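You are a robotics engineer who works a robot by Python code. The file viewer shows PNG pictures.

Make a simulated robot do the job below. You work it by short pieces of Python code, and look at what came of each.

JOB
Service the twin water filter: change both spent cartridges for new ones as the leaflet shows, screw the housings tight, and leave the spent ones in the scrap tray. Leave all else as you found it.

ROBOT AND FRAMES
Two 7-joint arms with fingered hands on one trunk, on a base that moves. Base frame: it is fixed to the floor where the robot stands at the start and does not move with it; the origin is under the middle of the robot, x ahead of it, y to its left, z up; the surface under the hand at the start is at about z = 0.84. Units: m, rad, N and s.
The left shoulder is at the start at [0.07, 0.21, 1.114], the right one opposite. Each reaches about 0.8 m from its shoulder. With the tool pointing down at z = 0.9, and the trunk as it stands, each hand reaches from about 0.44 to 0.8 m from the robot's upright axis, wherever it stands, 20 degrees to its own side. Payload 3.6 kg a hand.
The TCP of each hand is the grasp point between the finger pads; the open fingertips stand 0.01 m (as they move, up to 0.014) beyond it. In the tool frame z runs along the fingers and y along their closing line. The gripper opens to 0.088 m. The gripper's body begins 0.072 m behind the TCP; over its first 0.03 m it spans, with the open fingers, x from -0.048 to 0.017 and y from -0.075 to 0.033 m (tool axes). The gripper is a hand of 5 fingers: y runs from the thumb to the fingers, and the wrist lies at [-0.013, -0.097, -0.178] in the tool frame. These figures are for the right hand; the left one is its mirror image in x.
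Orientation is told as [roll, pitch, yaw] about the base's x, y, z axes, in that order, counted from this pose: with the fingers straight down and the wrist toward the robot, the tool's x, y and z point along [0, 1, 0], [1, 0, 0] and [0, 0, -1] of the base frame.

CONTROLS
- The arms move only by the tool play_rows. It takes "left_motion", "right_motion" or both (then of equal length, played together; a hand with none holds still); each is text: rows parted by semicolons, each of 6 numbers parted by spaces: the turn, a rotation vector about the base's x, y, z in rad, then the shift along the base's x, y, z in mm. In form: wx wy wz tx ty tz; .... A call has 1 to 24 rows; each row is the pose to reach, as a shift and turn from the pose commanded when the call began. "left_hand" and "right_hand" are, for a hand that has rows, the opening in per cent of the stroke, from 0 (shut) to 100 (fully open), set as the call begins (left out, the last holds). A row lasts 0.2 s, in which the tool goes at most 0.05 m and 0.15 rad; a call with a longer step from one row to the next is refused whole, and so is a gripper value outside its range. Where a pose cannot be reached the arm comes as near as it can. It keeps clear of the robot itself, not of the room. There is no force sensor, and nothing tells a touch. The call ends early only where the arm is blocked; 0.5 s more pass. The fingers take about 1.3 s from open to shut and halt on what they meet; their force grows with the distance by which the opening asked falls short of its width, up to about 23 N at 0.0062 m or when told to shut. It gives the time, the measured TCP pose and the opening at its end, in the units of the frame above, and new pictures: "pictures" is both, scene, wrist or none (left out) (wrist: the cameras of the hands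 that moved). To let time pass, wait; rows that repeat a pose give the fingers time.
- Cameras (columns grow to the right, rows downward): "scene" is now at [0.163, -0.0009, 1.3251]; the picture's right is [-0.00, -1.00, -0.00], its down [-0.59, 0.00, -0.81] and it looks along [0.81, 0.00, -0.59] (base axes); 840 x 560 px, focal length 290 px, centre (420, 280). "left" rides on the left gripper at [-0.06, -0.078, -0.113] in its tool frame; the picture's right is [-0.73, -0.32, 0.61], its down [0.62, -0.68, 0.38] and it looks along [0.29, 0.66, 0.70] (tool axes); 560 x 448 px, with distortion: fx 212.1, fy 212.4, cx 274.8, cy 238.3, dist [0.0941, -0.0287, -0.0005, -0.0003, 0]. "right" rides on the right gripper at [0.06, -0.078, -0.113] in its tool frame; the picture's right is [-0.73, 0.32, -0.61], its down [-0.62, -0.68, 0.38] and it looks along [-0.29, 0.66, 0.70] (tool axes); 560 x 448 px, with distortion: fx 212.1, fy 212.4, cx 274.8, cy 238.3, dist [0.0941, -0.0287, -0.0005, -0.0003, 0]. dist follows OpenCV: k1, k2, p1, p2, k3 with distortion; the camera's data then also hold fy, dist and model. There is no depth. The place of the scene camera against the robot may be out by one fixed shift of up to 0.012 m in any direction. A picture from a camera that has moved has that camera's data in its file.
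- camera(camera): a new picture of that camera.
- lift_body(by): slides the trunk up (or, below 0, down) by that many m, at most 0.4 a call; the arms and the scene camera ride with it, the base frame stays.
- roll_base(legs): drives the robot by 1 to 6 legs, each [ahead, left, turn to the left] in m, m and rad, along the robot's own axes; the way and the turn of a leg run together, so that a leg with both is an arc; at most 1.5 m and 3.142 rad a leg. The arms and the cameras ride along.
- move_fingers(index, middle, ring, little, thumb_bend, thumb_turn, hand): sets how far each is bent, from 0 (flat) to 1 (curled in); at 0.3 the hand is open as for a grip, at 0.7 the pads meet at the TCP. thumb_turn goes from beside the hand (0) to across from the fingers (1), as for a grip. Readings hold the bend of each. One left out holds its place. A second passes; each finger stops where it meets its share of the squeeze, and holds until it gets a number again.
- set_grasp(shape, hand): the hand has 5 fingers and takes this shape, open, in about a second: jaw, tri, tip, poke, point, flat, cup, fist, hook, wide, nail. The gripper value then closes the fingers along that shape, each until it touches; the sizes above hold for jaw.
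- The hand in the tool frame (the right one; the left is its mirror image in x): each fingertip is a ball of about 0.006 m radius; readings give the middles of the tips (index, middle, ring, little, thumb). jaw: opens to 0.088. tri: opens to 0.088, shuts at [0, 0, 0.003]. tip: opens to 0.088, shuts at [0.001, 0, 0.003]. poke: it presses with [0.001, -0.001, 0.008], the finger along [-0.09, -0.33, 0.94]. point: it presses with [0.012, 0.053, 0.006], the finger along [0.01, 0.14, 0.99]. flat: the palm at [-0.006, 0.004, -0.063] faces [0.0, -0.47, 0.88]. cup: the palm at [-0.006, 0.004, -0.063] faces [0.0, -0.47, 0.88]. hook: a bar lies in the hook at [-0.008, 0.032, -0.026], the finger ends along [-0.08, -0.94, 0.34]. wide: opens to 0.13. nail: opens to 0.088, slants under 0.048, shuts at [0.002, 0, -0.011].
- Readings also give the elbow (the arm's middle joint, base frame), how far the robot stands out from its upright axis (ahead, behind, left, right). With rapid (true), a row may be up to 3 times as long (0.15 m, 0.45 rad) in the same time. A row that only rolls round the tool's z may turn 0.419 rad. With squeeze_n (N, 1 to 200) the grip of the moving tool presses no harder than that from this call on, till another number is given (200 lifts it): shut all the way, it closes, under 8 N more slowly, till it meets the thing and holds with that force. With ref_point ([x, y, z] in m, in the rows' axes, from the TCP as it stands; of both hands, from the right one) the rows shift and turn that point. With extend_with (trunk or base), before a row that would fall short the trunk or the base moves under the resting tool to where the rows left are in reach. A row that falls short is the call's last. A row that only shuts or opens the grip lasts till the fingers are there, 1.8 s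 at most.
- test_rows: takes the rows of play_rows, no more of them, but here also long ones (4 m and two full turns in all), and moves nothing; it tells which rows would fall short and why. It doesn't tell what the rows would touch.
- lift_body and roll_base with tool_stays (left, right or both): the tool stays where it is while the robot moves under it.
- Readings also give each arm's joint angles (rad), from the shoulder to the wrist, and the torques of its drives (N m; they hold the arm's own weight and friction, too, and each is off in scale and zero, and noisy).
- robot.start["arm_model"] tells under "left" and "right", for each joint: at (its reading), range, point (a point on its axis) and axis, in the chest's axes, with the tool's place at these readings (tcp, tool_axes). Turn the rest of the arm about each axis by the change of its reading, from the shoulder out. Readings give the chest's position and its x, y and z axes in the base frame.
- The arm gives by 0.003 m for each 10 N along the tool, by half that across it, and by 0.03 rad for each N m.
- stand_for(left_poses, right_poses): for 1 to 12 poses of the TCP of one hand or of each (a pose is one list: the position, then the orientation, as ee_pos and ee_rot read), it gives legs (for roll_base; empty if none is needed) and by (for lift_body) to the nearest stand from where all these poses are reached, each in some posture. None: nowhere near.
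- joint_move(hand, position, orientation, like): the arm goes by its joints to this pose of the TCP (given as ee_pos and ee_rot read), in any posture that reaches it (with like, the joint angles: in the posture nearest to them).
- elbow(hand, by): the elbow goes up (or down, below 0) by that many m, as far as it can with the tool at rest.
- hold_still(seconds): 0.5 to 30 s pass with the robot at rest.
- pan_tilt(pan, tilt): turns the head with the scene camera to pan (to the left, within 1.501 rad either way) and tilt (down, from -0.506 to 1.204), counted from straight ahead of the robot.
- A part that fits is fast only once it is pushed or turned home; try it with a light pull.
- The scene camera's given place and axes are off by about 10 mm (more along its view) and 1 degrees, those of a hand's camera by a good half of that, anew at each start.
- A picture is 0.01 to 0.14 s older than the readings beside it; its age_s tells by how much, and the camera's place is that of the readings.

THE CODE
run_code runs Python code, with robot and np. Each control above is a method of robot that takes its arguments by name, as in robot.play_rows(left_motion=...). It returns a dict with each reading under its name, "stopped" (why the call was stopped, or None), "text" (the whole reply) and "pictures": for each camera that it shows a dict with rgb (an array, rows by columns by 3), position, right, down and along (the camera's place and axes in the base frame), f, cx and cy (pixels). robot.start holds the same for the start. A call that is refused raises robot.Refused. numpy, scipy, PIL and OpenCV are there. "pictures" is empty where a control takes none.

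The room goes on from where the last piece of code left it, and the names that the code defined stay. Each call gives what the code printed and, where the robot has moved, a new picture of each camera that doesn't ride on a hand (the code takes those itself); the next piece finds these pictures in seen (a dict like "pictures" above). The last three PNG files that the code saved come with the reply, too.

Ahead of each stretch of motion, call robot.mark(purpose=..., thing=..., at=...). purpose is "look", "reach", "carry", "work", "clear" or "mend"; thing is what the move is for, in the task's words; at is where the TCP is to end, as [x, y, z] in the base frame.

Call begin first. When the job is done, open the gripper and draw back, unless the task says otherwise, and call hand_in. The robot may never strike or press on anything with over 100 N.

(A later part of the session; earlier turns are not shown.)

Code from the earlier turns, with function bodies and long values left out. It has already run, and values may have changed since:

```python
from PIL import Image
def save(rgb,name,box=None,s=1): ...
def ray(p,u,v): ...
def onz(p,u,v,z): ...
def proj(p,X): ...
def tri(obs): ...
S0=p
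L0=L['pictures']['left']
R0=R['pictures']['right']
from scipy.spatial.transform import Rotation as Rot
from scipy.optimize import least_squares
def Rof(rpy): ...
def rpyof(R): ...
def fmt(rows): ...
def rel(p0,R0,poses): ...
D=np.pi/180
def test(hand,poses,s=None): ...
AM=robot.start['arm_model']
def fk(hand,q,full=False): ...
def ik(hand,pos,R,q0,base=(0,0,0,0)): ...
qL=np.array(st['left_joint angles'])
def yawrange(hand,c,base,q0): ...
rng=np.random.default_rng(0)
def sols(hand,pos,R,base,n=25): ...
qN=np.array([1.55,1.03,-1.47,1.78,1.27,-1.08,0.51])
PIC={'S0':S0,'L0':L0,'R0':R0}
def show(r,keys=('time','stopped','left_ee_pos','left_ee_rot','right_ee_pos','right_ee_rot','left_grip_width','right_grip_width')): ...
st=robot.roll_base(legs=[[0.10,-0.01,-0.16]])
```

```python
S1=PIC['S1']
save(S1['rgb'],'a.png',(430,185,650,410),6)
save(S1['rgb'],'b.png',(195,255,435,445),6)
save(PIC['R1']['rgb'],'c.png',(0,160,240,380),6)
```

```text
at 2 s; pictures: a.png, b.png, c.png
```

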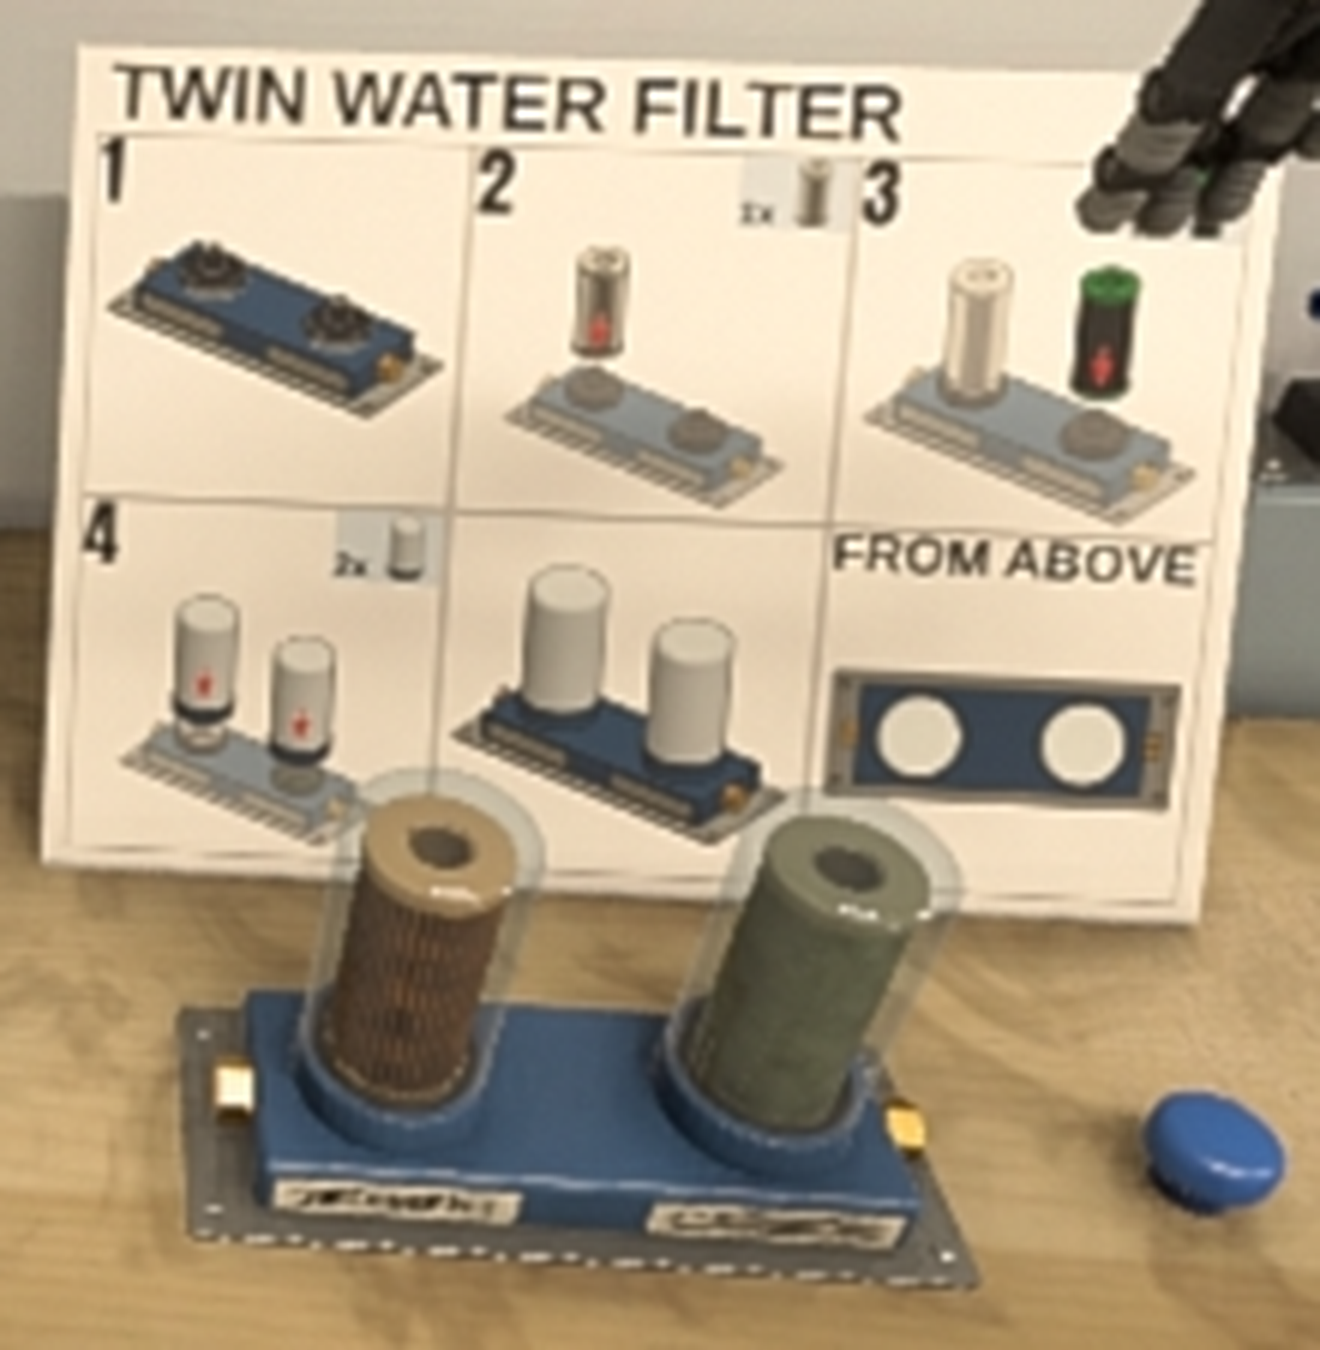

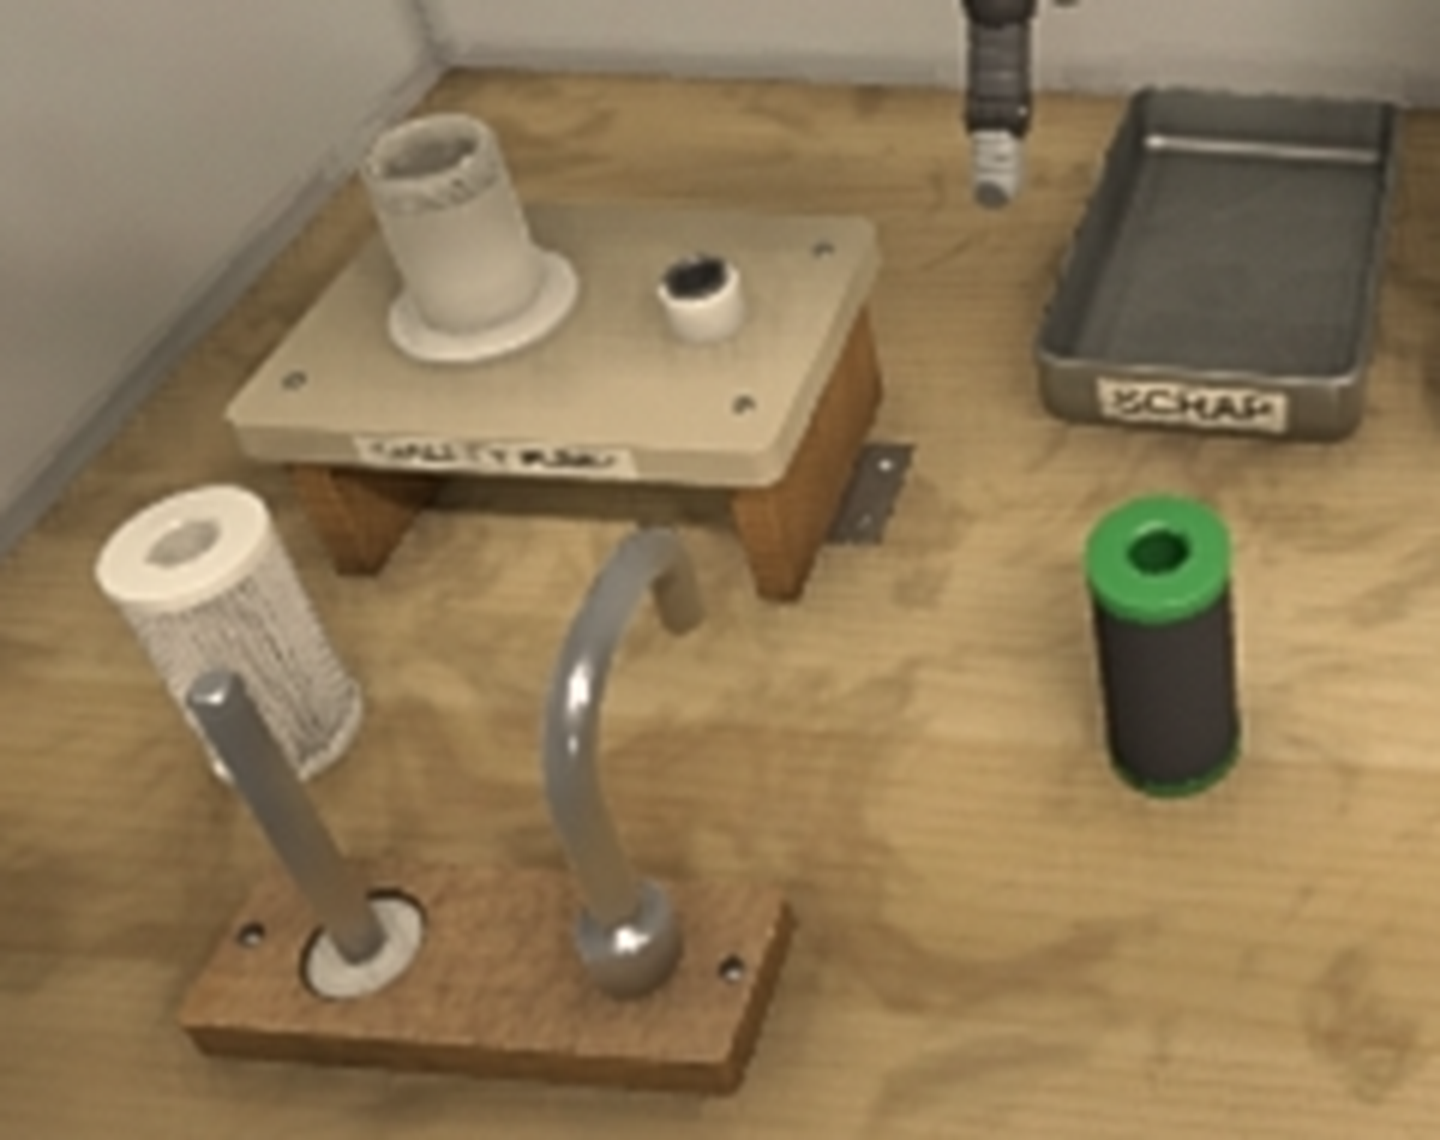

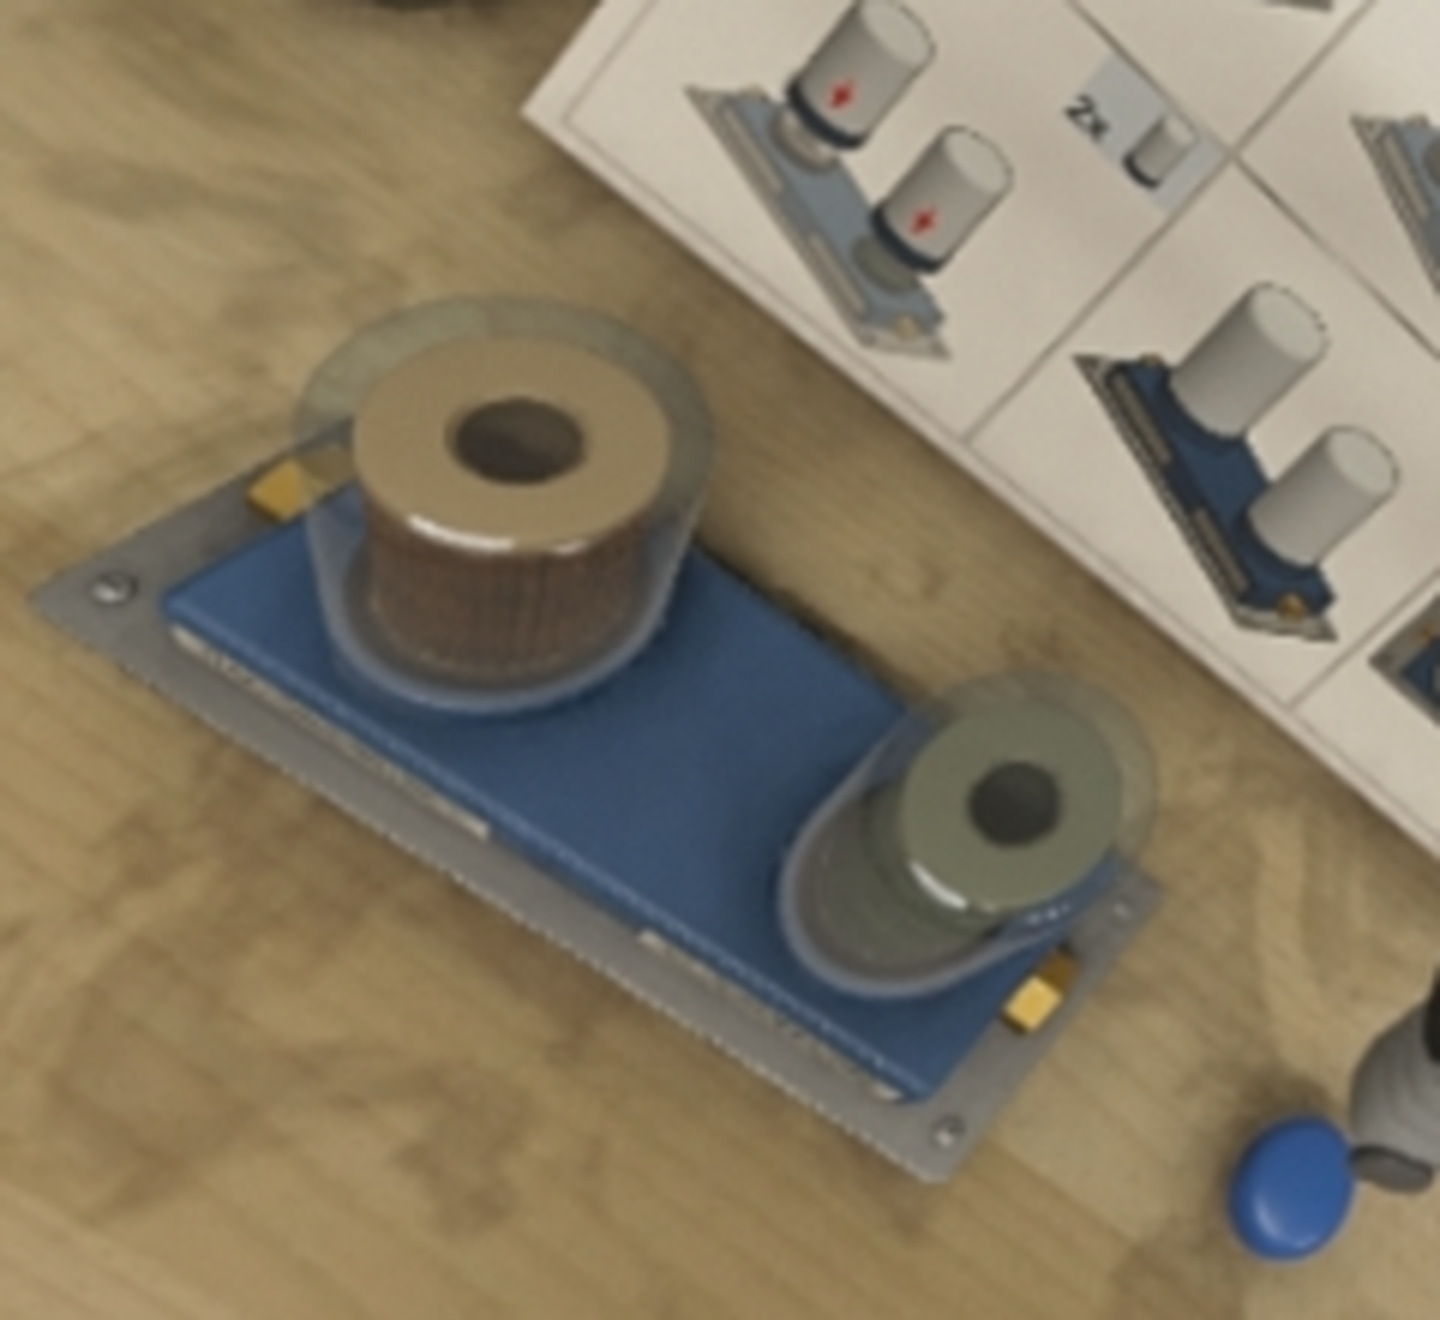

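```python
OBS=[]
def add(pic,off,s,**pts):
    for k,(u,v) in pts.items(): OBS.append((pic,k,off[0]+u/s,off[1]+v/s))
add('S1',(430,185),6,sed=(441,849),carb=(849,868),lTL=(79,45),lBL=(42,860),lBR=(1197,922),sFL=(213,1209),sFR=(947,1255),sBL=(204,1034),x1=(452,510),x2=(831,524),c1=(918,737),c2=(1083,745))
add('S1',(195,255),6,white=(184,544),green=(1158,551),lever=(214,690),pump=(695,276),pFL=(294,380),pFR=(744,404),pBR=(823,249),tL=(252,935),tR=(732,967),b1=(885,465),b2=(866,521))
add('R1',(0,160),6,sed=(516,441),carb=(1014,803),sFL=(113,587),sFR=(947,1133),lBL=(523,110),x1=(1233,156))
add('R1',(0,0),2,lTL=(394,44),c1=(493,546),c2=(532,581),x2=(521,474))
add('L1',(0,0),2,green=(858,717),lBL=(850,449),x1=(1026,51),sBL=(1073,487),pFL=(402,791),b1=(615,627),b2=(630,661))
add('L0',(0,0),2,green=(883,411),lBL=(919,267),lever=(526,713),pump=(561,431),pBR=(590,390),pFR=(610,464),tR=(780,680),b1=(657,446),b2=(667,466))
add('R0',(0,0),2,green=(139,310),sed=(389,490),carb=(484,600),lBL=(357,402),lTL=(574,194),lBR=(590,674),pump=(115,82),pFR=(78,133),pBR=(194,138),b1=(173,232),b2=(141,234),sFL=(262,517),x1=(534,428))
add('S0',(470,165),5,sed=(385,680),carb=(708,724),lBL=(65,698),lTL=(152,84),lBR=(1020,840),sFL=(180,943),sFR=(767,1050),sBL=(178,828),x1=(410,457),c1=(786,666),c2=(930,686),x2=(727,492))
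add('S0',(280,220),6,green=(967,533),white=(182,441),lever=(235,526),pump=(582,285),pFL=(255,337),pFR=(616,389),pBR=(681,279),tL=(212,756),tR=(589,830),b1=(712,477),b2=(694,519))
CAL={c:np.zeros(6) for c in 'SLR'}
def corr(p,c):
    M=np.stack([p['right'],p['down'],p['along']],1).astype(float)
    u,_,vt=np.linalg.svd(M);M=u@vt
    q=dict(p);q['position']=np.array(p['position'])+M@c[:3];M2=M@Rot.from_rotvec(c[3:]).as_matrix()
    q['right'],q['down'],q['along']=M2[:,0],M2[:,1],M2[:,2];return q
def cp(name): return corr(PIC[name],CAL[name[0]])
KNOWN={}
def bundle(verbose=True):
    names=sorted({o[1] for o in OBS if sum(o[1]==x[1] for x in OBS)>1 or o[1] in KNOWN})
    pics=sorted({o[0] for o in OBS})
    X0=[KNOWN[n][0] if n in KNOWN and np.all(np.array(KNOWN[n][1])<0.1) else tri([(cp(o[0]),o[2],o[3]) for o in OBS if o[1]==n])[0] for n in names]
    ob=[o for o in OBS if o[1] in names]
    idx={pc:[i for i,o in enumerate(ob) if o[0]==pc] for pc in pics}
    ni=np.array([names.index(o[1]) for o in ob]);uv=np.array([o[2:] for o in ob])
    def f(x):
        cal=dict(zip('SLR',x[:18].reshape(3,6)));X=x[18:18+3*len(names)].reshape(-1,3);pp=x[18+3*len(names):].reshape(-1,6)
        r=np.zeros((len(ob),2))
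        for j,pc in enumerate(pics):
            if idx[pc]: r[idx[pc]]=proj(corr(PIC[pc],cal[pc[0]]+pp[j]),X[ni[idx[pc]]])-uv[idx[pc]]
        pr=[cal['S']/np.r_[.008,.008,.012,.012,.012,.012],cal['L']/np.r_[[.004]*3,[.008]*3],cal['R']/np.r_[[.004]*3,[.008]*3],(pp/np.r_[[.0004]*3,[.0015]*3]).ravel()]
        for n in KNOWN:
            if n in names: pr.append((X[names.index(n)]-KNOWN[n][0])/KNOWN[n][1])
        return np.r_[r.ravel()/0.5,np.concatenate(pr)]
    x0=np.r_[np.concatenate([CAL[c] for c in 'SLR']),np.ravel(X0),np.zeros(6*len(pics))]
    s=least_squares(f,x0,loss='soft_l1',f_scale=2,x_scale=0.01)
    for c,v in zip('SLR',s.x[:18].reshape(3,6)): CAL[c]=v
    cov=np.linalg.inv(s.jac.T@s.jac);sd=np.sqrt(np.diag(cov))
    X=dict(zip(names,s.x[18:18+3*len(names)].reshape(-1,3)))
    r=s.fun[:2*len(ob)].reshape(-1,2)*0.5
    if verbose:
        print('rms',np.sqrt((r**2).mean()).round(2),[(o[0],o[1],x.round(1)) for o,x in zip(ob,r) if np.abs(x).max()>1.2])
        for c in 'SLR': print(c,CAL[c].round(4))
        for i,n in enumerate(names): print(n,X[n].round(4),sd[18+3*i:21+3*i].round(4))
    return X
X=bundle()
```

```text
rms 0.25 []
S [0.0031 0.0125 0.0032 0.001  0.0056 0.003 ]
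L [-0.0013  0.0009  0.0019  0.005   0.0019  0.0057]
R [ 0.002   0.0005 -0.0031  0.0024  0.0063 -0.0101]
b1 [0.734  0.0485 0.8346] [0.0048 0.0041 0.0043]
b2 [0.7065 0.0532 0.8365] [0.0046 0.004  0.0042]
c1 [ 0.6653 -0.4784  0.8922] [0.0044 0.0038 0.0048]
c2 [ 0.6518 -0.5354  0.8915] [0.0045 0.0043 0.0051]
carb [ 0.5496 -0.3537  0.9615] [0.0032 0.0027 0.0038]
green [ 0.5963 -0.0495  0.9248] [0.0036 0.0032 0.0035]
lBL [ 0.709  -0.1643  0.8384] [0.0042 0.0033 0.004 ]
lBR [ 0.6115 -0.575   0.8353] [0.0051 0.006  0.0065]
lTL [ 0.855  -0.2     1.0976] [0.0049 0.0034 0.0035]
lever [0.5556 0.1765 0.9646] [0.0039 0.0043 0.0039]
pBR [0.7636 0.0584 0.9164] [0.0049 0.004  0.0039]
pFL [0.7218 0.2237 0.9177] [0.0048 0.0048 0.0041]
pFR [0.687  0.0779 0.9163] [0.0044 0.0039 0.0038]
pump [0.7328 0.0944 0.9339] [0.0047 0.0041 0.0039]
sBL [ 0.6222 -0.2014  0.8349] [0.0038 0.0031 0.0041]
sFL [ 0.5556 -0.1846  0.8357] [0.0035 0.003  0.0041]
sFR [ 0.503  -0.3992  0.8355] [0.0032 0.0029 0.0045]
sed [ 0.576  -0.245   0.9614] [0.0033 0.0027 0.0036]
tL [0.5622 0.2081 0.8548] [0.0061 0.0054 0.0071]
tR [0.531  0.0767 0.8539] [0.0038 0.0038 0.0042]
white [0.6406 0.2251 0.9298] [0.0075 0.0058 0.0067]
x1 [ 0.7409 -0.3191  0.9582] [0.0041 0.0032 0.0036]
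x2 [ 0.7161 -0.4549  0.9543] [0.0047 0.0038 0.0045]
at 2 s; pictures: none, as the robot has not moved
```

```python
from PIL import ImageDraw
def circ(c,z,r,n=60):
    a=np.linspace(0,2*np.pi,n);return np.stack([c[0]+r*np.cos(a),c[1]+r*np.sin(a),np.full(n,z)],1)
def overlay(name,curves,box,s,fn):
    P=cp(name);im=Image.fromarray(PIC[name]['rgb'].astype('uint8')).crop(box);im=im.resize((int(im.width*s),int(im.height*s)),Image.LANCZOS)
    d=ImageDraw.Draw(im)
    for i,c in enumerate(curves):
        uv=(proj(P,c)-np.array(box[:2]))*s
        col=['red','cyan','yellow','magenta','lime'][i%5]
        if len(uv)>5: 
            for a in uv: d.ellipse([a[0]-1.2,a[1]-1.2,a[0]+1.2,a[1]+1.2],fill=col)
        else:
            for a in uv: d.ellipse([a[0]-4,a[1]-4,a[0]+4,a[1]+4],outline=col)
    im.save(fn)
cs=[]
for k in ('sed','carb'):
    c=X[k];cs+=[circ(c,c[2],0.02),circ(c,c[2]+0.005,0.027),circ(c,0.877,0.03),circ(c,0.865,0.03),circ(c,c[2],0.008)]
overlay('R1',cs,(30,190,210,340),8,'a.png');overlay('S1',cs,(460,305,600,400),10,'b.png')
cs=[]
for k in ('green','white'):
    c=X[k];cs+=[circ(c,c[2],0.02),circ(c,0.834,0.02)]
overlay('S1',cs,(200,325,420,400),7,'c.png')
```

```text
at 2 s; pictures: a.png, b.png, c.png
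```

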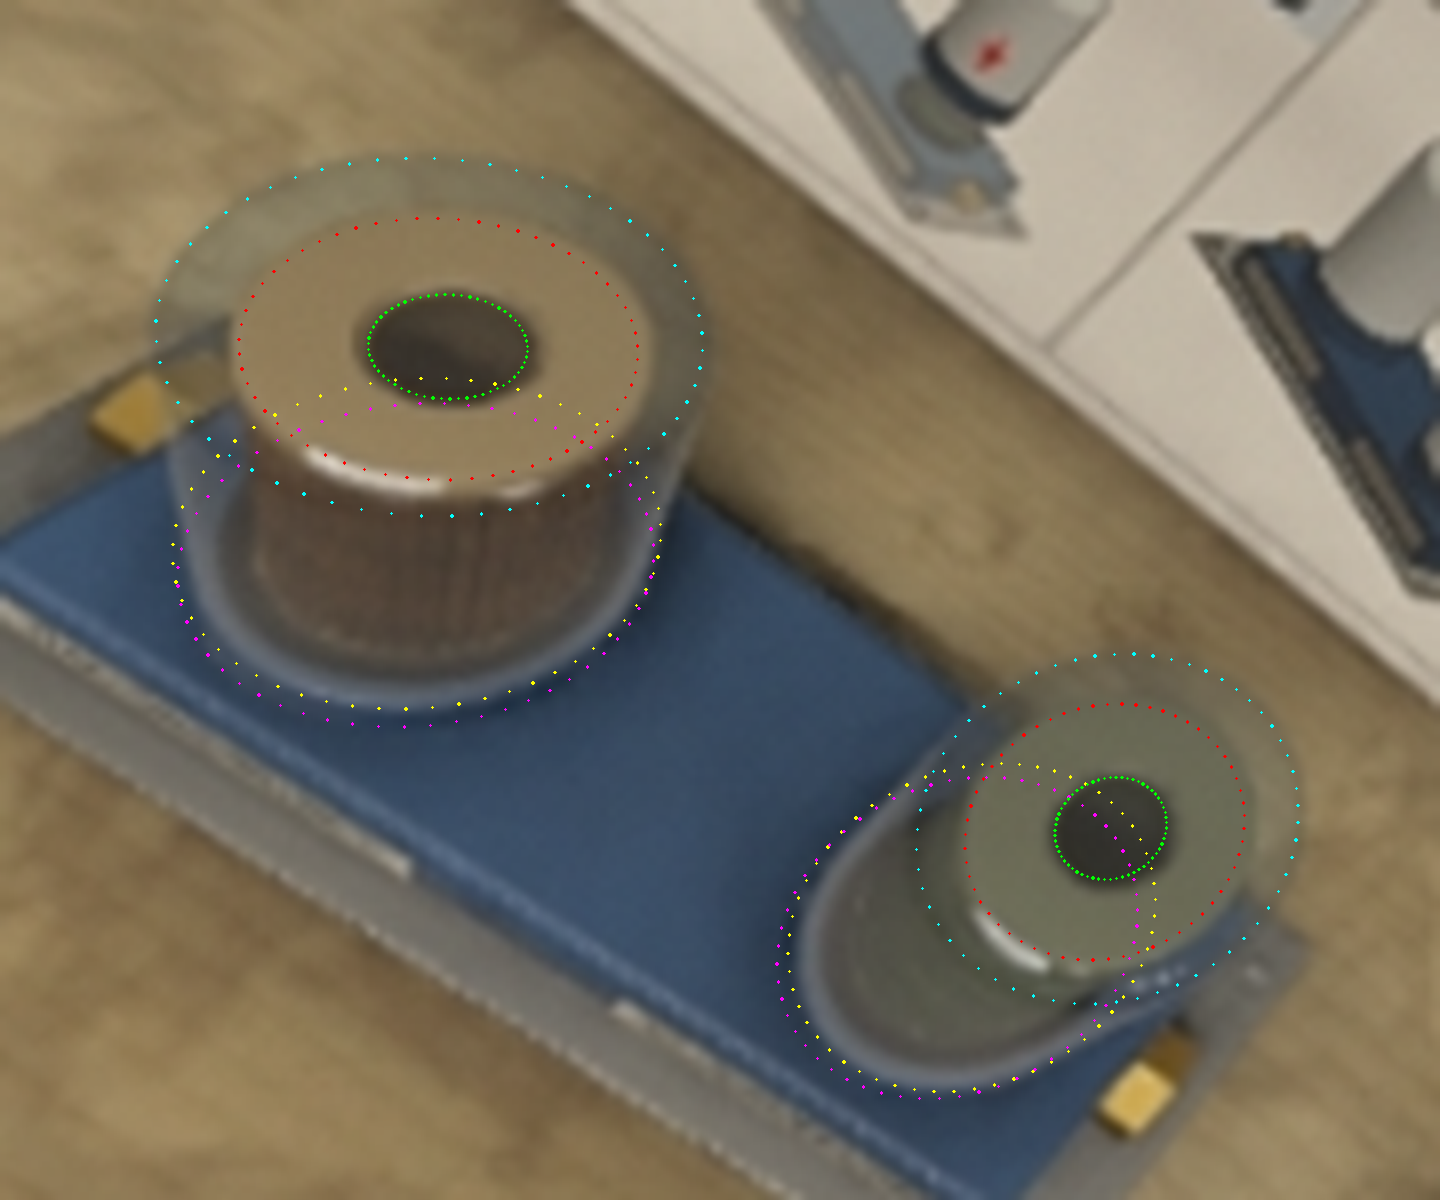

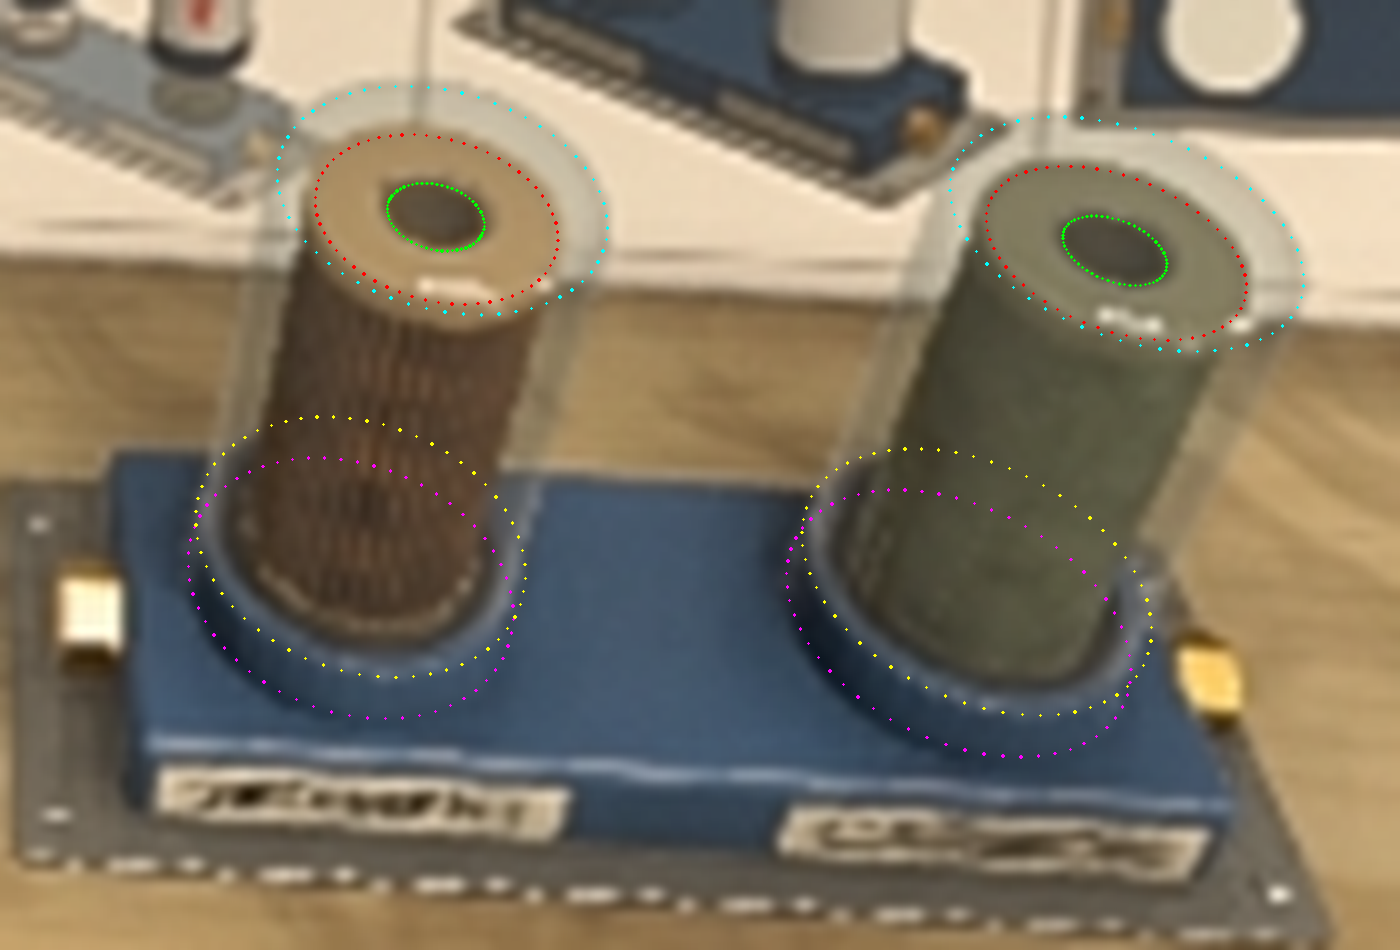

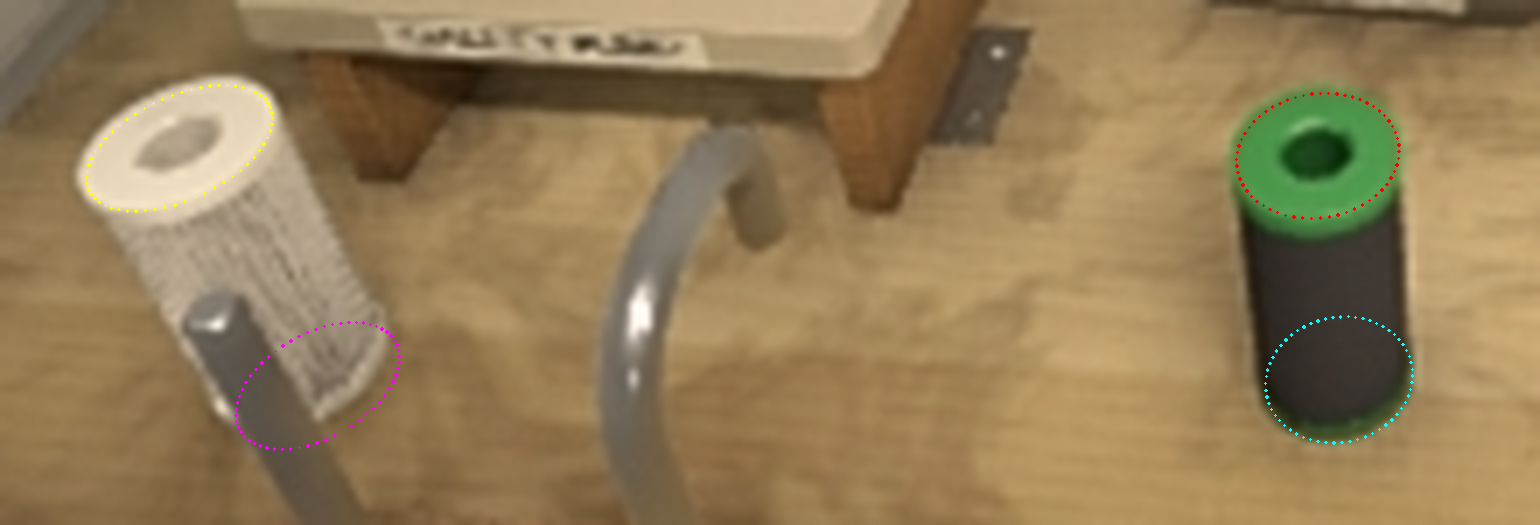

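```python
BASE=(0.0971,-0.0193,-0.161,0)
def fkw(hand,q,s=None):
    s=s or st
    a,b,pts=fk(hand,q,True);C=np.array(s['chest axes']).T;o=np.array(s['chest position'])
    return C@a+o,C@b,[C@x+o for x in pts]
print(fkw('right',st['right_joint angles'])[0],st['right_ee_pos'])
print([yawrange('right',c,BASE,qN) for c in [(0.576,-0.245,.947),(0.55,-0.354,.947),(0.576,-0.245,1.06),(0.55,-0.354,1.06),(0.46,-0.24,0.92),(0.44,-0.36,0.92),(0.46,-0.12,0.92)]])
for yaw in (-60,-40,-10):
    q,e=ik('right',(0.55,-0.354,1.04),Rof([0,0,yaw*D]),qN,BASE);print(yaw,q.round(2),e)
    q0=np.array(st['right_joint angles'])
    for t in np.linspace(0,1,7):
        a,b,pts=fkw('right',q0+(q-q0)*t);print('  ',a.round(3),(rpyof(b)/D).round(0),pts[3].round(2))
```

```text
[ 0.5300077  -0.38136087  1.1493074 ] [0.5338, -0.3818, 1.1475]
[[-90, 120], [-80, 110], [-80, 100], [-70, 90], [None, None], [0, 120], [-120, 190]]
-60 [ 2.53  0.68 -2.45  1.99  1.54 -1.38  1.94] 0.00016515769159171576
   [ 0.53  -0.381  1.149] [ 0. -0. -9.] [ 0.16 -0.48  1.31]
   [ 0.477 -0.483  1.119] [ 17.   4. -33.] [ 0.08 -0.51  1.24]
   [ 0.475 -0.479  1.051] [ 32.  17. -40.] [ 0.08 -0.54  1.16]
   [ 0.511 -0.4    1.006] [ 38.  28. -36.] [ 0.14 -0.54  1.11]
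   [ 0.538 -0.31   0.992] [ 30.  32. -35.] [ 0.22 -0.53  1.12]
   [ 0.547 -0.283  0.992] [ 12.  23. -44.] [ 0.28 -0.49  1.2 ]
   [ 0.55  -0.354  1.038] [ -0.   0. -60.] [ 0.26 -0.44  1.31]
-40 [ 2.4   0.92 -2.23  2.07  1.36 -1.38  1.61] 0.00017775744461960834
   [ 0.53  -0.381  1.149] [ 0. -0. -9.] [ 0.16 -0.48  1.31]
   [ 0.477 -0.483  1.129] [ 12.   1. -30.] [ 0.08 -0.51  1.25]
   [ 0.463 -0.5    1.069] [ 24.   9. -38.] [ 0.07 -0.53  1.18]
   [ 0.491 -0.449  1.021] [ 30.  16. -36.] [ 0.11 -0.54  1.12]
   [ 0.525 -0.375  1.005] [ 27.  19. -32.] [ 0.18 -0.54  1.12]
   [ 0.544 -0.33   1.009] [ 15.  14. -33.] [ 0.23 -0.52  1.17]
   [ 0.55  -0.354  1.038] [ -0.   0. -40.] [ 0.25 -0.49  1.25]
-10 [ 1.82  1.17 -1.52  2.08  1.28 -1.38  0.94] 7.878898514548204e-05
   [ 0.53  -0.381  1.149] [ 0. -0. -9.] [ 0.16 -0.48  1.31]
   [ 0.486 -0.471  1.14 ] [  5.  -2. -22.] [ 0.1  -0.5   1.27]
   [ 0.461 -0.508  1.101] [ 11.   0. -29.] [ 0.07 -0.52  1.21]
   [ 0.468 -0.498  1.057] [ 16.   3. -28.] [ 0.08 -0.54  1.15]
   [ 0.496 -0.454  1.03 ] [ 16.   4. -23.] [ 0.12 -0.54  1.12]
   [ 0.528 -0.398  1.025] [ 11.   3. -16.] [ 0.18 -0.54  1.12]
   [ 0.55  -0.354  1.038] [  0.   0. -10.] [ 0.23 -0.53  1.15]
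at 2 s; pictures: none, as the robot has not moved
```

```python
for dz in (0.05,0.09,0.13):
    B=BASE[:3]+(dz,)
    print(dz,'R',[yawrange('right',c,B,qN) for c in [(0.576,-0.245,.947),(0.55,-0.354,.947),(0.576,-0.245,1.06),(0.55,-0.354,1.06),(0.46,-0.24,0.92),(0.44,-0.36,0.92),(0.596,-0.05,0.905),(0.78,-0.1,0.915)]],
     'L',[yawrange('left',c,B,qL) for c in [(0.576,-0.245,.94),(0.576,-0.245,1.05),(0.64,0.225,0.905),(0.82,-0.06,0.915)]])
    for yaw in (-60,-30,0,50,100):
        q,e=ik('right',(0.55,-0.354,.947),Rof([0,0,yaw*D]),qN,B);print('   ',yaw,q.round(2),round(e,3))
```

```text
0.05 R [[-100, 130], [-90, 120], [-80, 110], [-70, 100], [None, None], [-10, 140], [-70, 140], [-40, 50]] L [[-140, 20], [-130, 20], [-130, 70], [-50, 30]]
    -60 [ 2.08  0.76 -2.35  2.04  1.15 -1.38  2.19] 0.0
    -30 [ 1.55  1.1  -1.68  2.14  0.84 -1.38  1.5 ] 0.0
    0 [ 1.41  1.23 -1.53  2.1   1.   -1.04  0.85] 0.0
    50 [ 1.32  1.2  -1.38  1.8   1.79 -0.97 -0.55] 0.0
    100 [ 1.61  0.95 -1.77  1.4   2.28 -1.38 -1.58] 0.0
0.09 R [[-100, 140], [-100, 120], [-90, 120], [-80, 100], [-70, 190], [-40, 160], [-70, 140], [-30, 40]] L [[-140, 20], [-130, 20], [-130, 90], [-50, 20]]
    -60 [ 1.94  0.76 -2.31  2.01  1.04 -1.38  2.24] 0.0
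    -30 [ 1.3   1.09 -1.53  2.11  0.72 -1.38  1.49] 0.0
    0 [ 1.32  1.22 -1.56  2.07  0.89 -0.96  0.9 ] 0.0
    50 [ 1.24  1.19 -1.41  1.77  1.77 -0.88 -0.59] 0.0
    100 [ 1.41  0.94 -1.59  1.37  2.16 -1.38 -1.59] 0.0
0.13 R [[-110, 140], [-110, 130], [-100, 120], [-80, 110], [-70, 190], [-50, 190], [-70, 140], [-30, 30]] L [[-130, 10], [-140, 20], [-140, 110], [-40, 10]]
    -60 [ 1.79  0.77 -2.26  1.97  0.94 -1.38  2.27] 0.0
    -30 [ 1.21  1.07 -1.55  2.06  0.62 -1.32  1.53] 0.0
    0 [ 1.23  1.19 -1.57  2.03  0.79 -0.9   0.95] 0.0
    50 [ 1.16  1.16 -1.43  1.73  1.75 -0.81 -0.64] 0.0
    100 [ 1.24  0.91 -1.44  1.32  2.07 -1.38 -1.62] 0.0
at 2 s; pictures: none, as the robot has not moved
```

```python
robot.mark(purpose='reach',thing='carbon housing',at=[0.55,-0.354,0.947])
st=robot.lift_body(by=0.08);show(st)
BASE=BASE[:3]+(0.08,)
q,e=ik('right',(0.55,-0.354,1.05),Rof([0,0,-65*D]),qN,BASE);print(q.round(2),e)
q0=np.array(st['right_joint angles'])
zs=[fkw('right',q0+(q-q0)*t)[0] for t in np.linspace(0,1,9)];print(np.round(zs,3))
if min(z[2] for z in zs)>1.0:
    st=robot.joint_move(hand='right',position=[0.55,-0.354,1.05],orientation=[0,0,-65*D],like=list(map(float,q)))
    show(st)
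    st=robot.set_grasp(shape='tri',hand='right');print(st['text'])
    PIC['R2']=robot.camera(camera='right')['pictures']['right'];save(PIC['R2']['rgb'],'r.png',s=2.5)
```

```text
{'time': 3.6, 'stopped': None, 'left_ee_pos': [0.668, -0.0248, 1.1282], 'left_ee_rot': [0.0, 0.004, -0.163], 'right_ee_pos': [0.5332, -0.3834, 1.2244], 'right_ee_rot': [0.0, 0.004, -0.16], 'left_grip_width': 0.0877, 'right_grip_width': 0.0877}
[ 2.34  0.67 -2.44  2.02  1.41 -1.38  2.15] 0.00019177557501724325
[[ 0.53  -0.383  1.228]
 [ 0.489 -0.47   1.203]
 [ 0.469 -0.498  1.146]
 [ 0.48  -0.47   1.087]
 [ 0.507 -0.405  1.046]
 [ 0.528 -0.334  1.024]
 [ 0.537 -0.289  1.012]
 [ 0.543 -0.294  1.013]
 [ 0.551 -0.355  1.046]]
{'time': 8.3, 'stopped': None, 'left_ee_pos': [0.667, -0.0263, 1.1299], 'left_ee_rot': [0.0, 0.003, -0.163], 'right_ee_pos': [0.5511, -0.3539, 1.0506], 'right_ee_rot': [0.0, 0.002, -1.135], 'left_grip_width': 0.0877, 'right_grip_width': 0.0875}
time: 9.2
left_ee_pos: [0.6669, -0.0263, 1.1299]
left_ee_rot: [0.0, 0.003, -0.163]
left_grip_width: 0.0877
left_shape: jaw
left_bend: [0.3, 0.3, 0.3, 0.3, 0.3, 0.97]
left_fingertips: [[-0.0052, 0.0493, 0.0021], [0.0093, 0.0498, 0.0032], [0.0234, 0.0501, -0.0001], [0.0359, 0.048, -0.0159], [-0.0001, -0.0502, 0.0011]]
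left_joint angles: [1.869, 0.586, -1.592, 1.772, 1.241, -1.424, 1.215]
left_joint torques: [11.53, 0.86, 6.55, -1.38, -0.23, 0.16, -0.01]
left_elbow: [0.4818, 0.28, 1.2748]
right_ee_pos: [0.551, -0.3539, 1.0507]
right_ee_rot: [0.0, 0.002, -1.135]
right_grip_width: 0.0864
right_shape: tri
right_bend: [0.31, 0.3, 0.94, 0.92, 0.3, 0.97]
right_fingertips: [[0.0071, 0.0491, 0.0015], [-0.008, 0.0498, 0.0031], [-0.0214, -0.0064, -0.0441], [-0.0308, -0.0074, -0.0474], [0.0002, -0.0503, 0.0016]]
right_joint angles: [2.346, 0.693, -2.426, 2.035, 1.401, -1.398, 2.155]
right_joint torques: [11.08, -3.65, 3.79, -1.49, -0.31, -0.26, -0.02]
right_elbow: [0.2972, -0.4485, 1.3528]
trunk travel left (down, up): [-0.73, 0.21]
robot x, y, heading: [0.0985, -0.0182, -0.165]
stands out: [0.626, 0.267, 0.417, 0.468]
chest position: [0.1006, -0.0183, 1.195]
chest axes: [[0.9871, -0.1601, -0.003], [0.1601, 0.9871, 0.0003], [0.0029, -0.0008, 1.0]]
head pan, tilt: [0.0, 0.625]
at 9 s; pictures: scene, r.png
```

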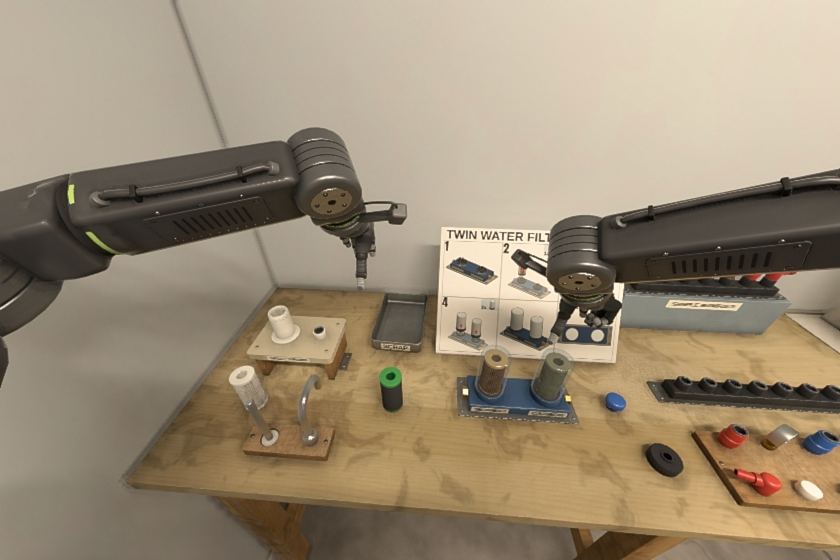

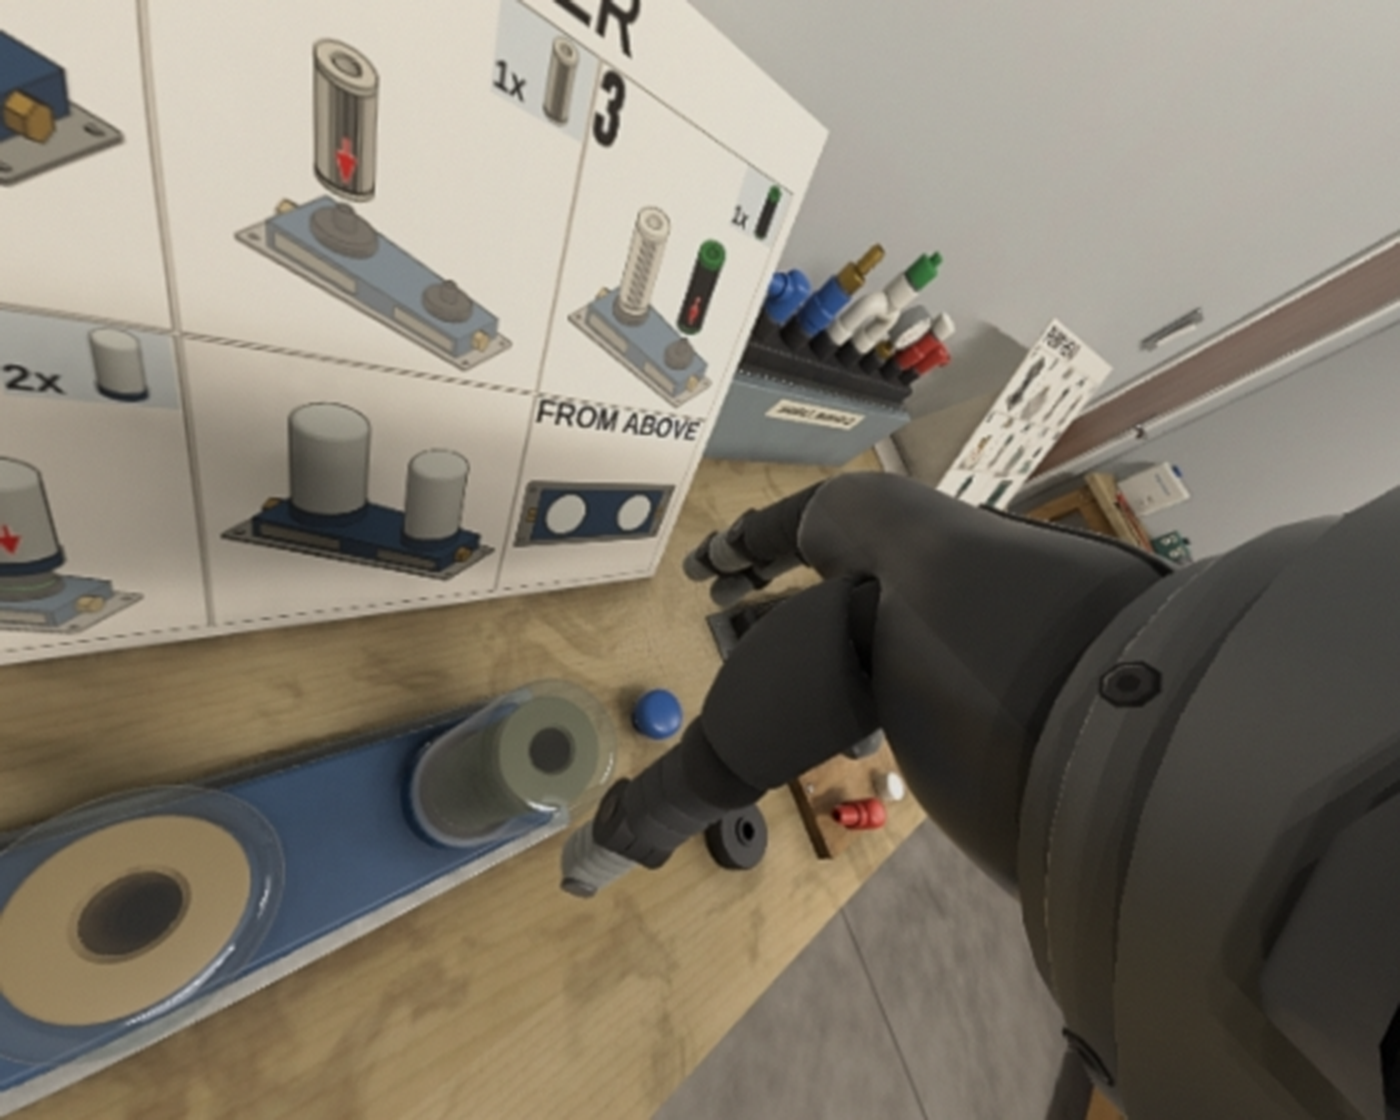

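```python
PIC['S2']=seen['scene']
PIC['L2']=robot.camera(camera='left')['pictures']['left']
add('R2',(0,0),2.5,sed=(131,914),carb=(549,750),x1=(176,334),x2=(533,394),c1=(566,514),c2=(633,512),lBR=(652,576))
X=bundle()
def tipsw(hand,s=None):
    s=s or st
    return np.array(s[hand+'_ee_pos'])+np.array(s[hand+'_fingertips'])@Rof(s[hand+'_ee_rot']).T
T=tipsw('right')
overlay('S2',[T,[X['sed'],X['carb']]],(470,270,650,430),8,'a.png')
overlay('R2',[T,[X['sed'],X['carb']]],(160,180,400,380),5,'b.png')
```

```text
rms 0.28 []
S [0.0037 0.0148 0.0003 0.001  0.0056 0.0053]
L [ 0.0002  0.0027 -0.0011  0.0032  0.0021  0.0074]
R [ 0.0014  0.0039 -0.0054  0.0025  0.0036 -0.0079]
b1 [0.7289 0.0481 0.8361] [0.0028 0.0025 0.0041]
b2 [0.7015 0.0528 0.838 ] [0.0026 0.0024 0.0041]
c1 [ 0.6593 -0.4773  0.8932] [0.0018 0.0019 0.004 ]
c2 [ 0.6462 -0.5342  0.8919] [0.0018 0.0023 0.004 ]
carb [ 0.5452 -0.3535  0.961 ] [0.0009 0.001  0.0034]
green [ 0.592  -0.0495  0.9255] [0.0017 0.0018 0.0034]
lBL [ 0.7043 -0.1641  0.8389] [0.002  0.0016 0.0038]
lBR [ 0.6038 -0.5703  0.8381] [0.0019 0.0027 0.0043]
lTL [ 0.8502 -0.2007  1.0975] [0.0031 0.002  0.0034]
lever [0.5516 0.1759 0.9654] [0.0025 0.003  0.0038]
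pBR [0.7586 0.0579 0.9175] [0.003  0.0025 0.0038]
pFL [0.7171 0.2226 0.9192] [0.0032 0.0033 0.0039]
pFR [0.6822 0.0773 0.9176] [0.0026 0.0025 0.0037]
pump [0.7279 0.0937 0.9351] [0.003  0.0027 0.0038]
sBL [ 0.6177 -0.2011  0.8352] [0.0016 0.0016 0.0039]
sFL [ 0.551  -0.1842  0.8364] [0.0014 0.0014 0.0037]
sFR [ 0.4982 -0.3984  0.8356] [0.0012 0.0014 0.0039]
sed [ 0.5716 -0.2451  0.9613] [0.0011 0.0011 0.0033]
tL [0.5583 0.2077 0.856 ] [0.0052 0.0043 0.007 ]
tR [0.5268 0.0764 0.855 ] [0.0021 0.0024 0.0041]
white [0.6365 0.2244 0.9308] [0.0068 0.0048 0.0066]
x1 [ 0.7367 -0.3192  0.9579] [0.0019 0.0015 0.0035]
x2 [ 0.7072 -0.4516  0.9559] [0.0025 0.0024 0.004 ]
at 9 s; pictures: a.png, b.png
```

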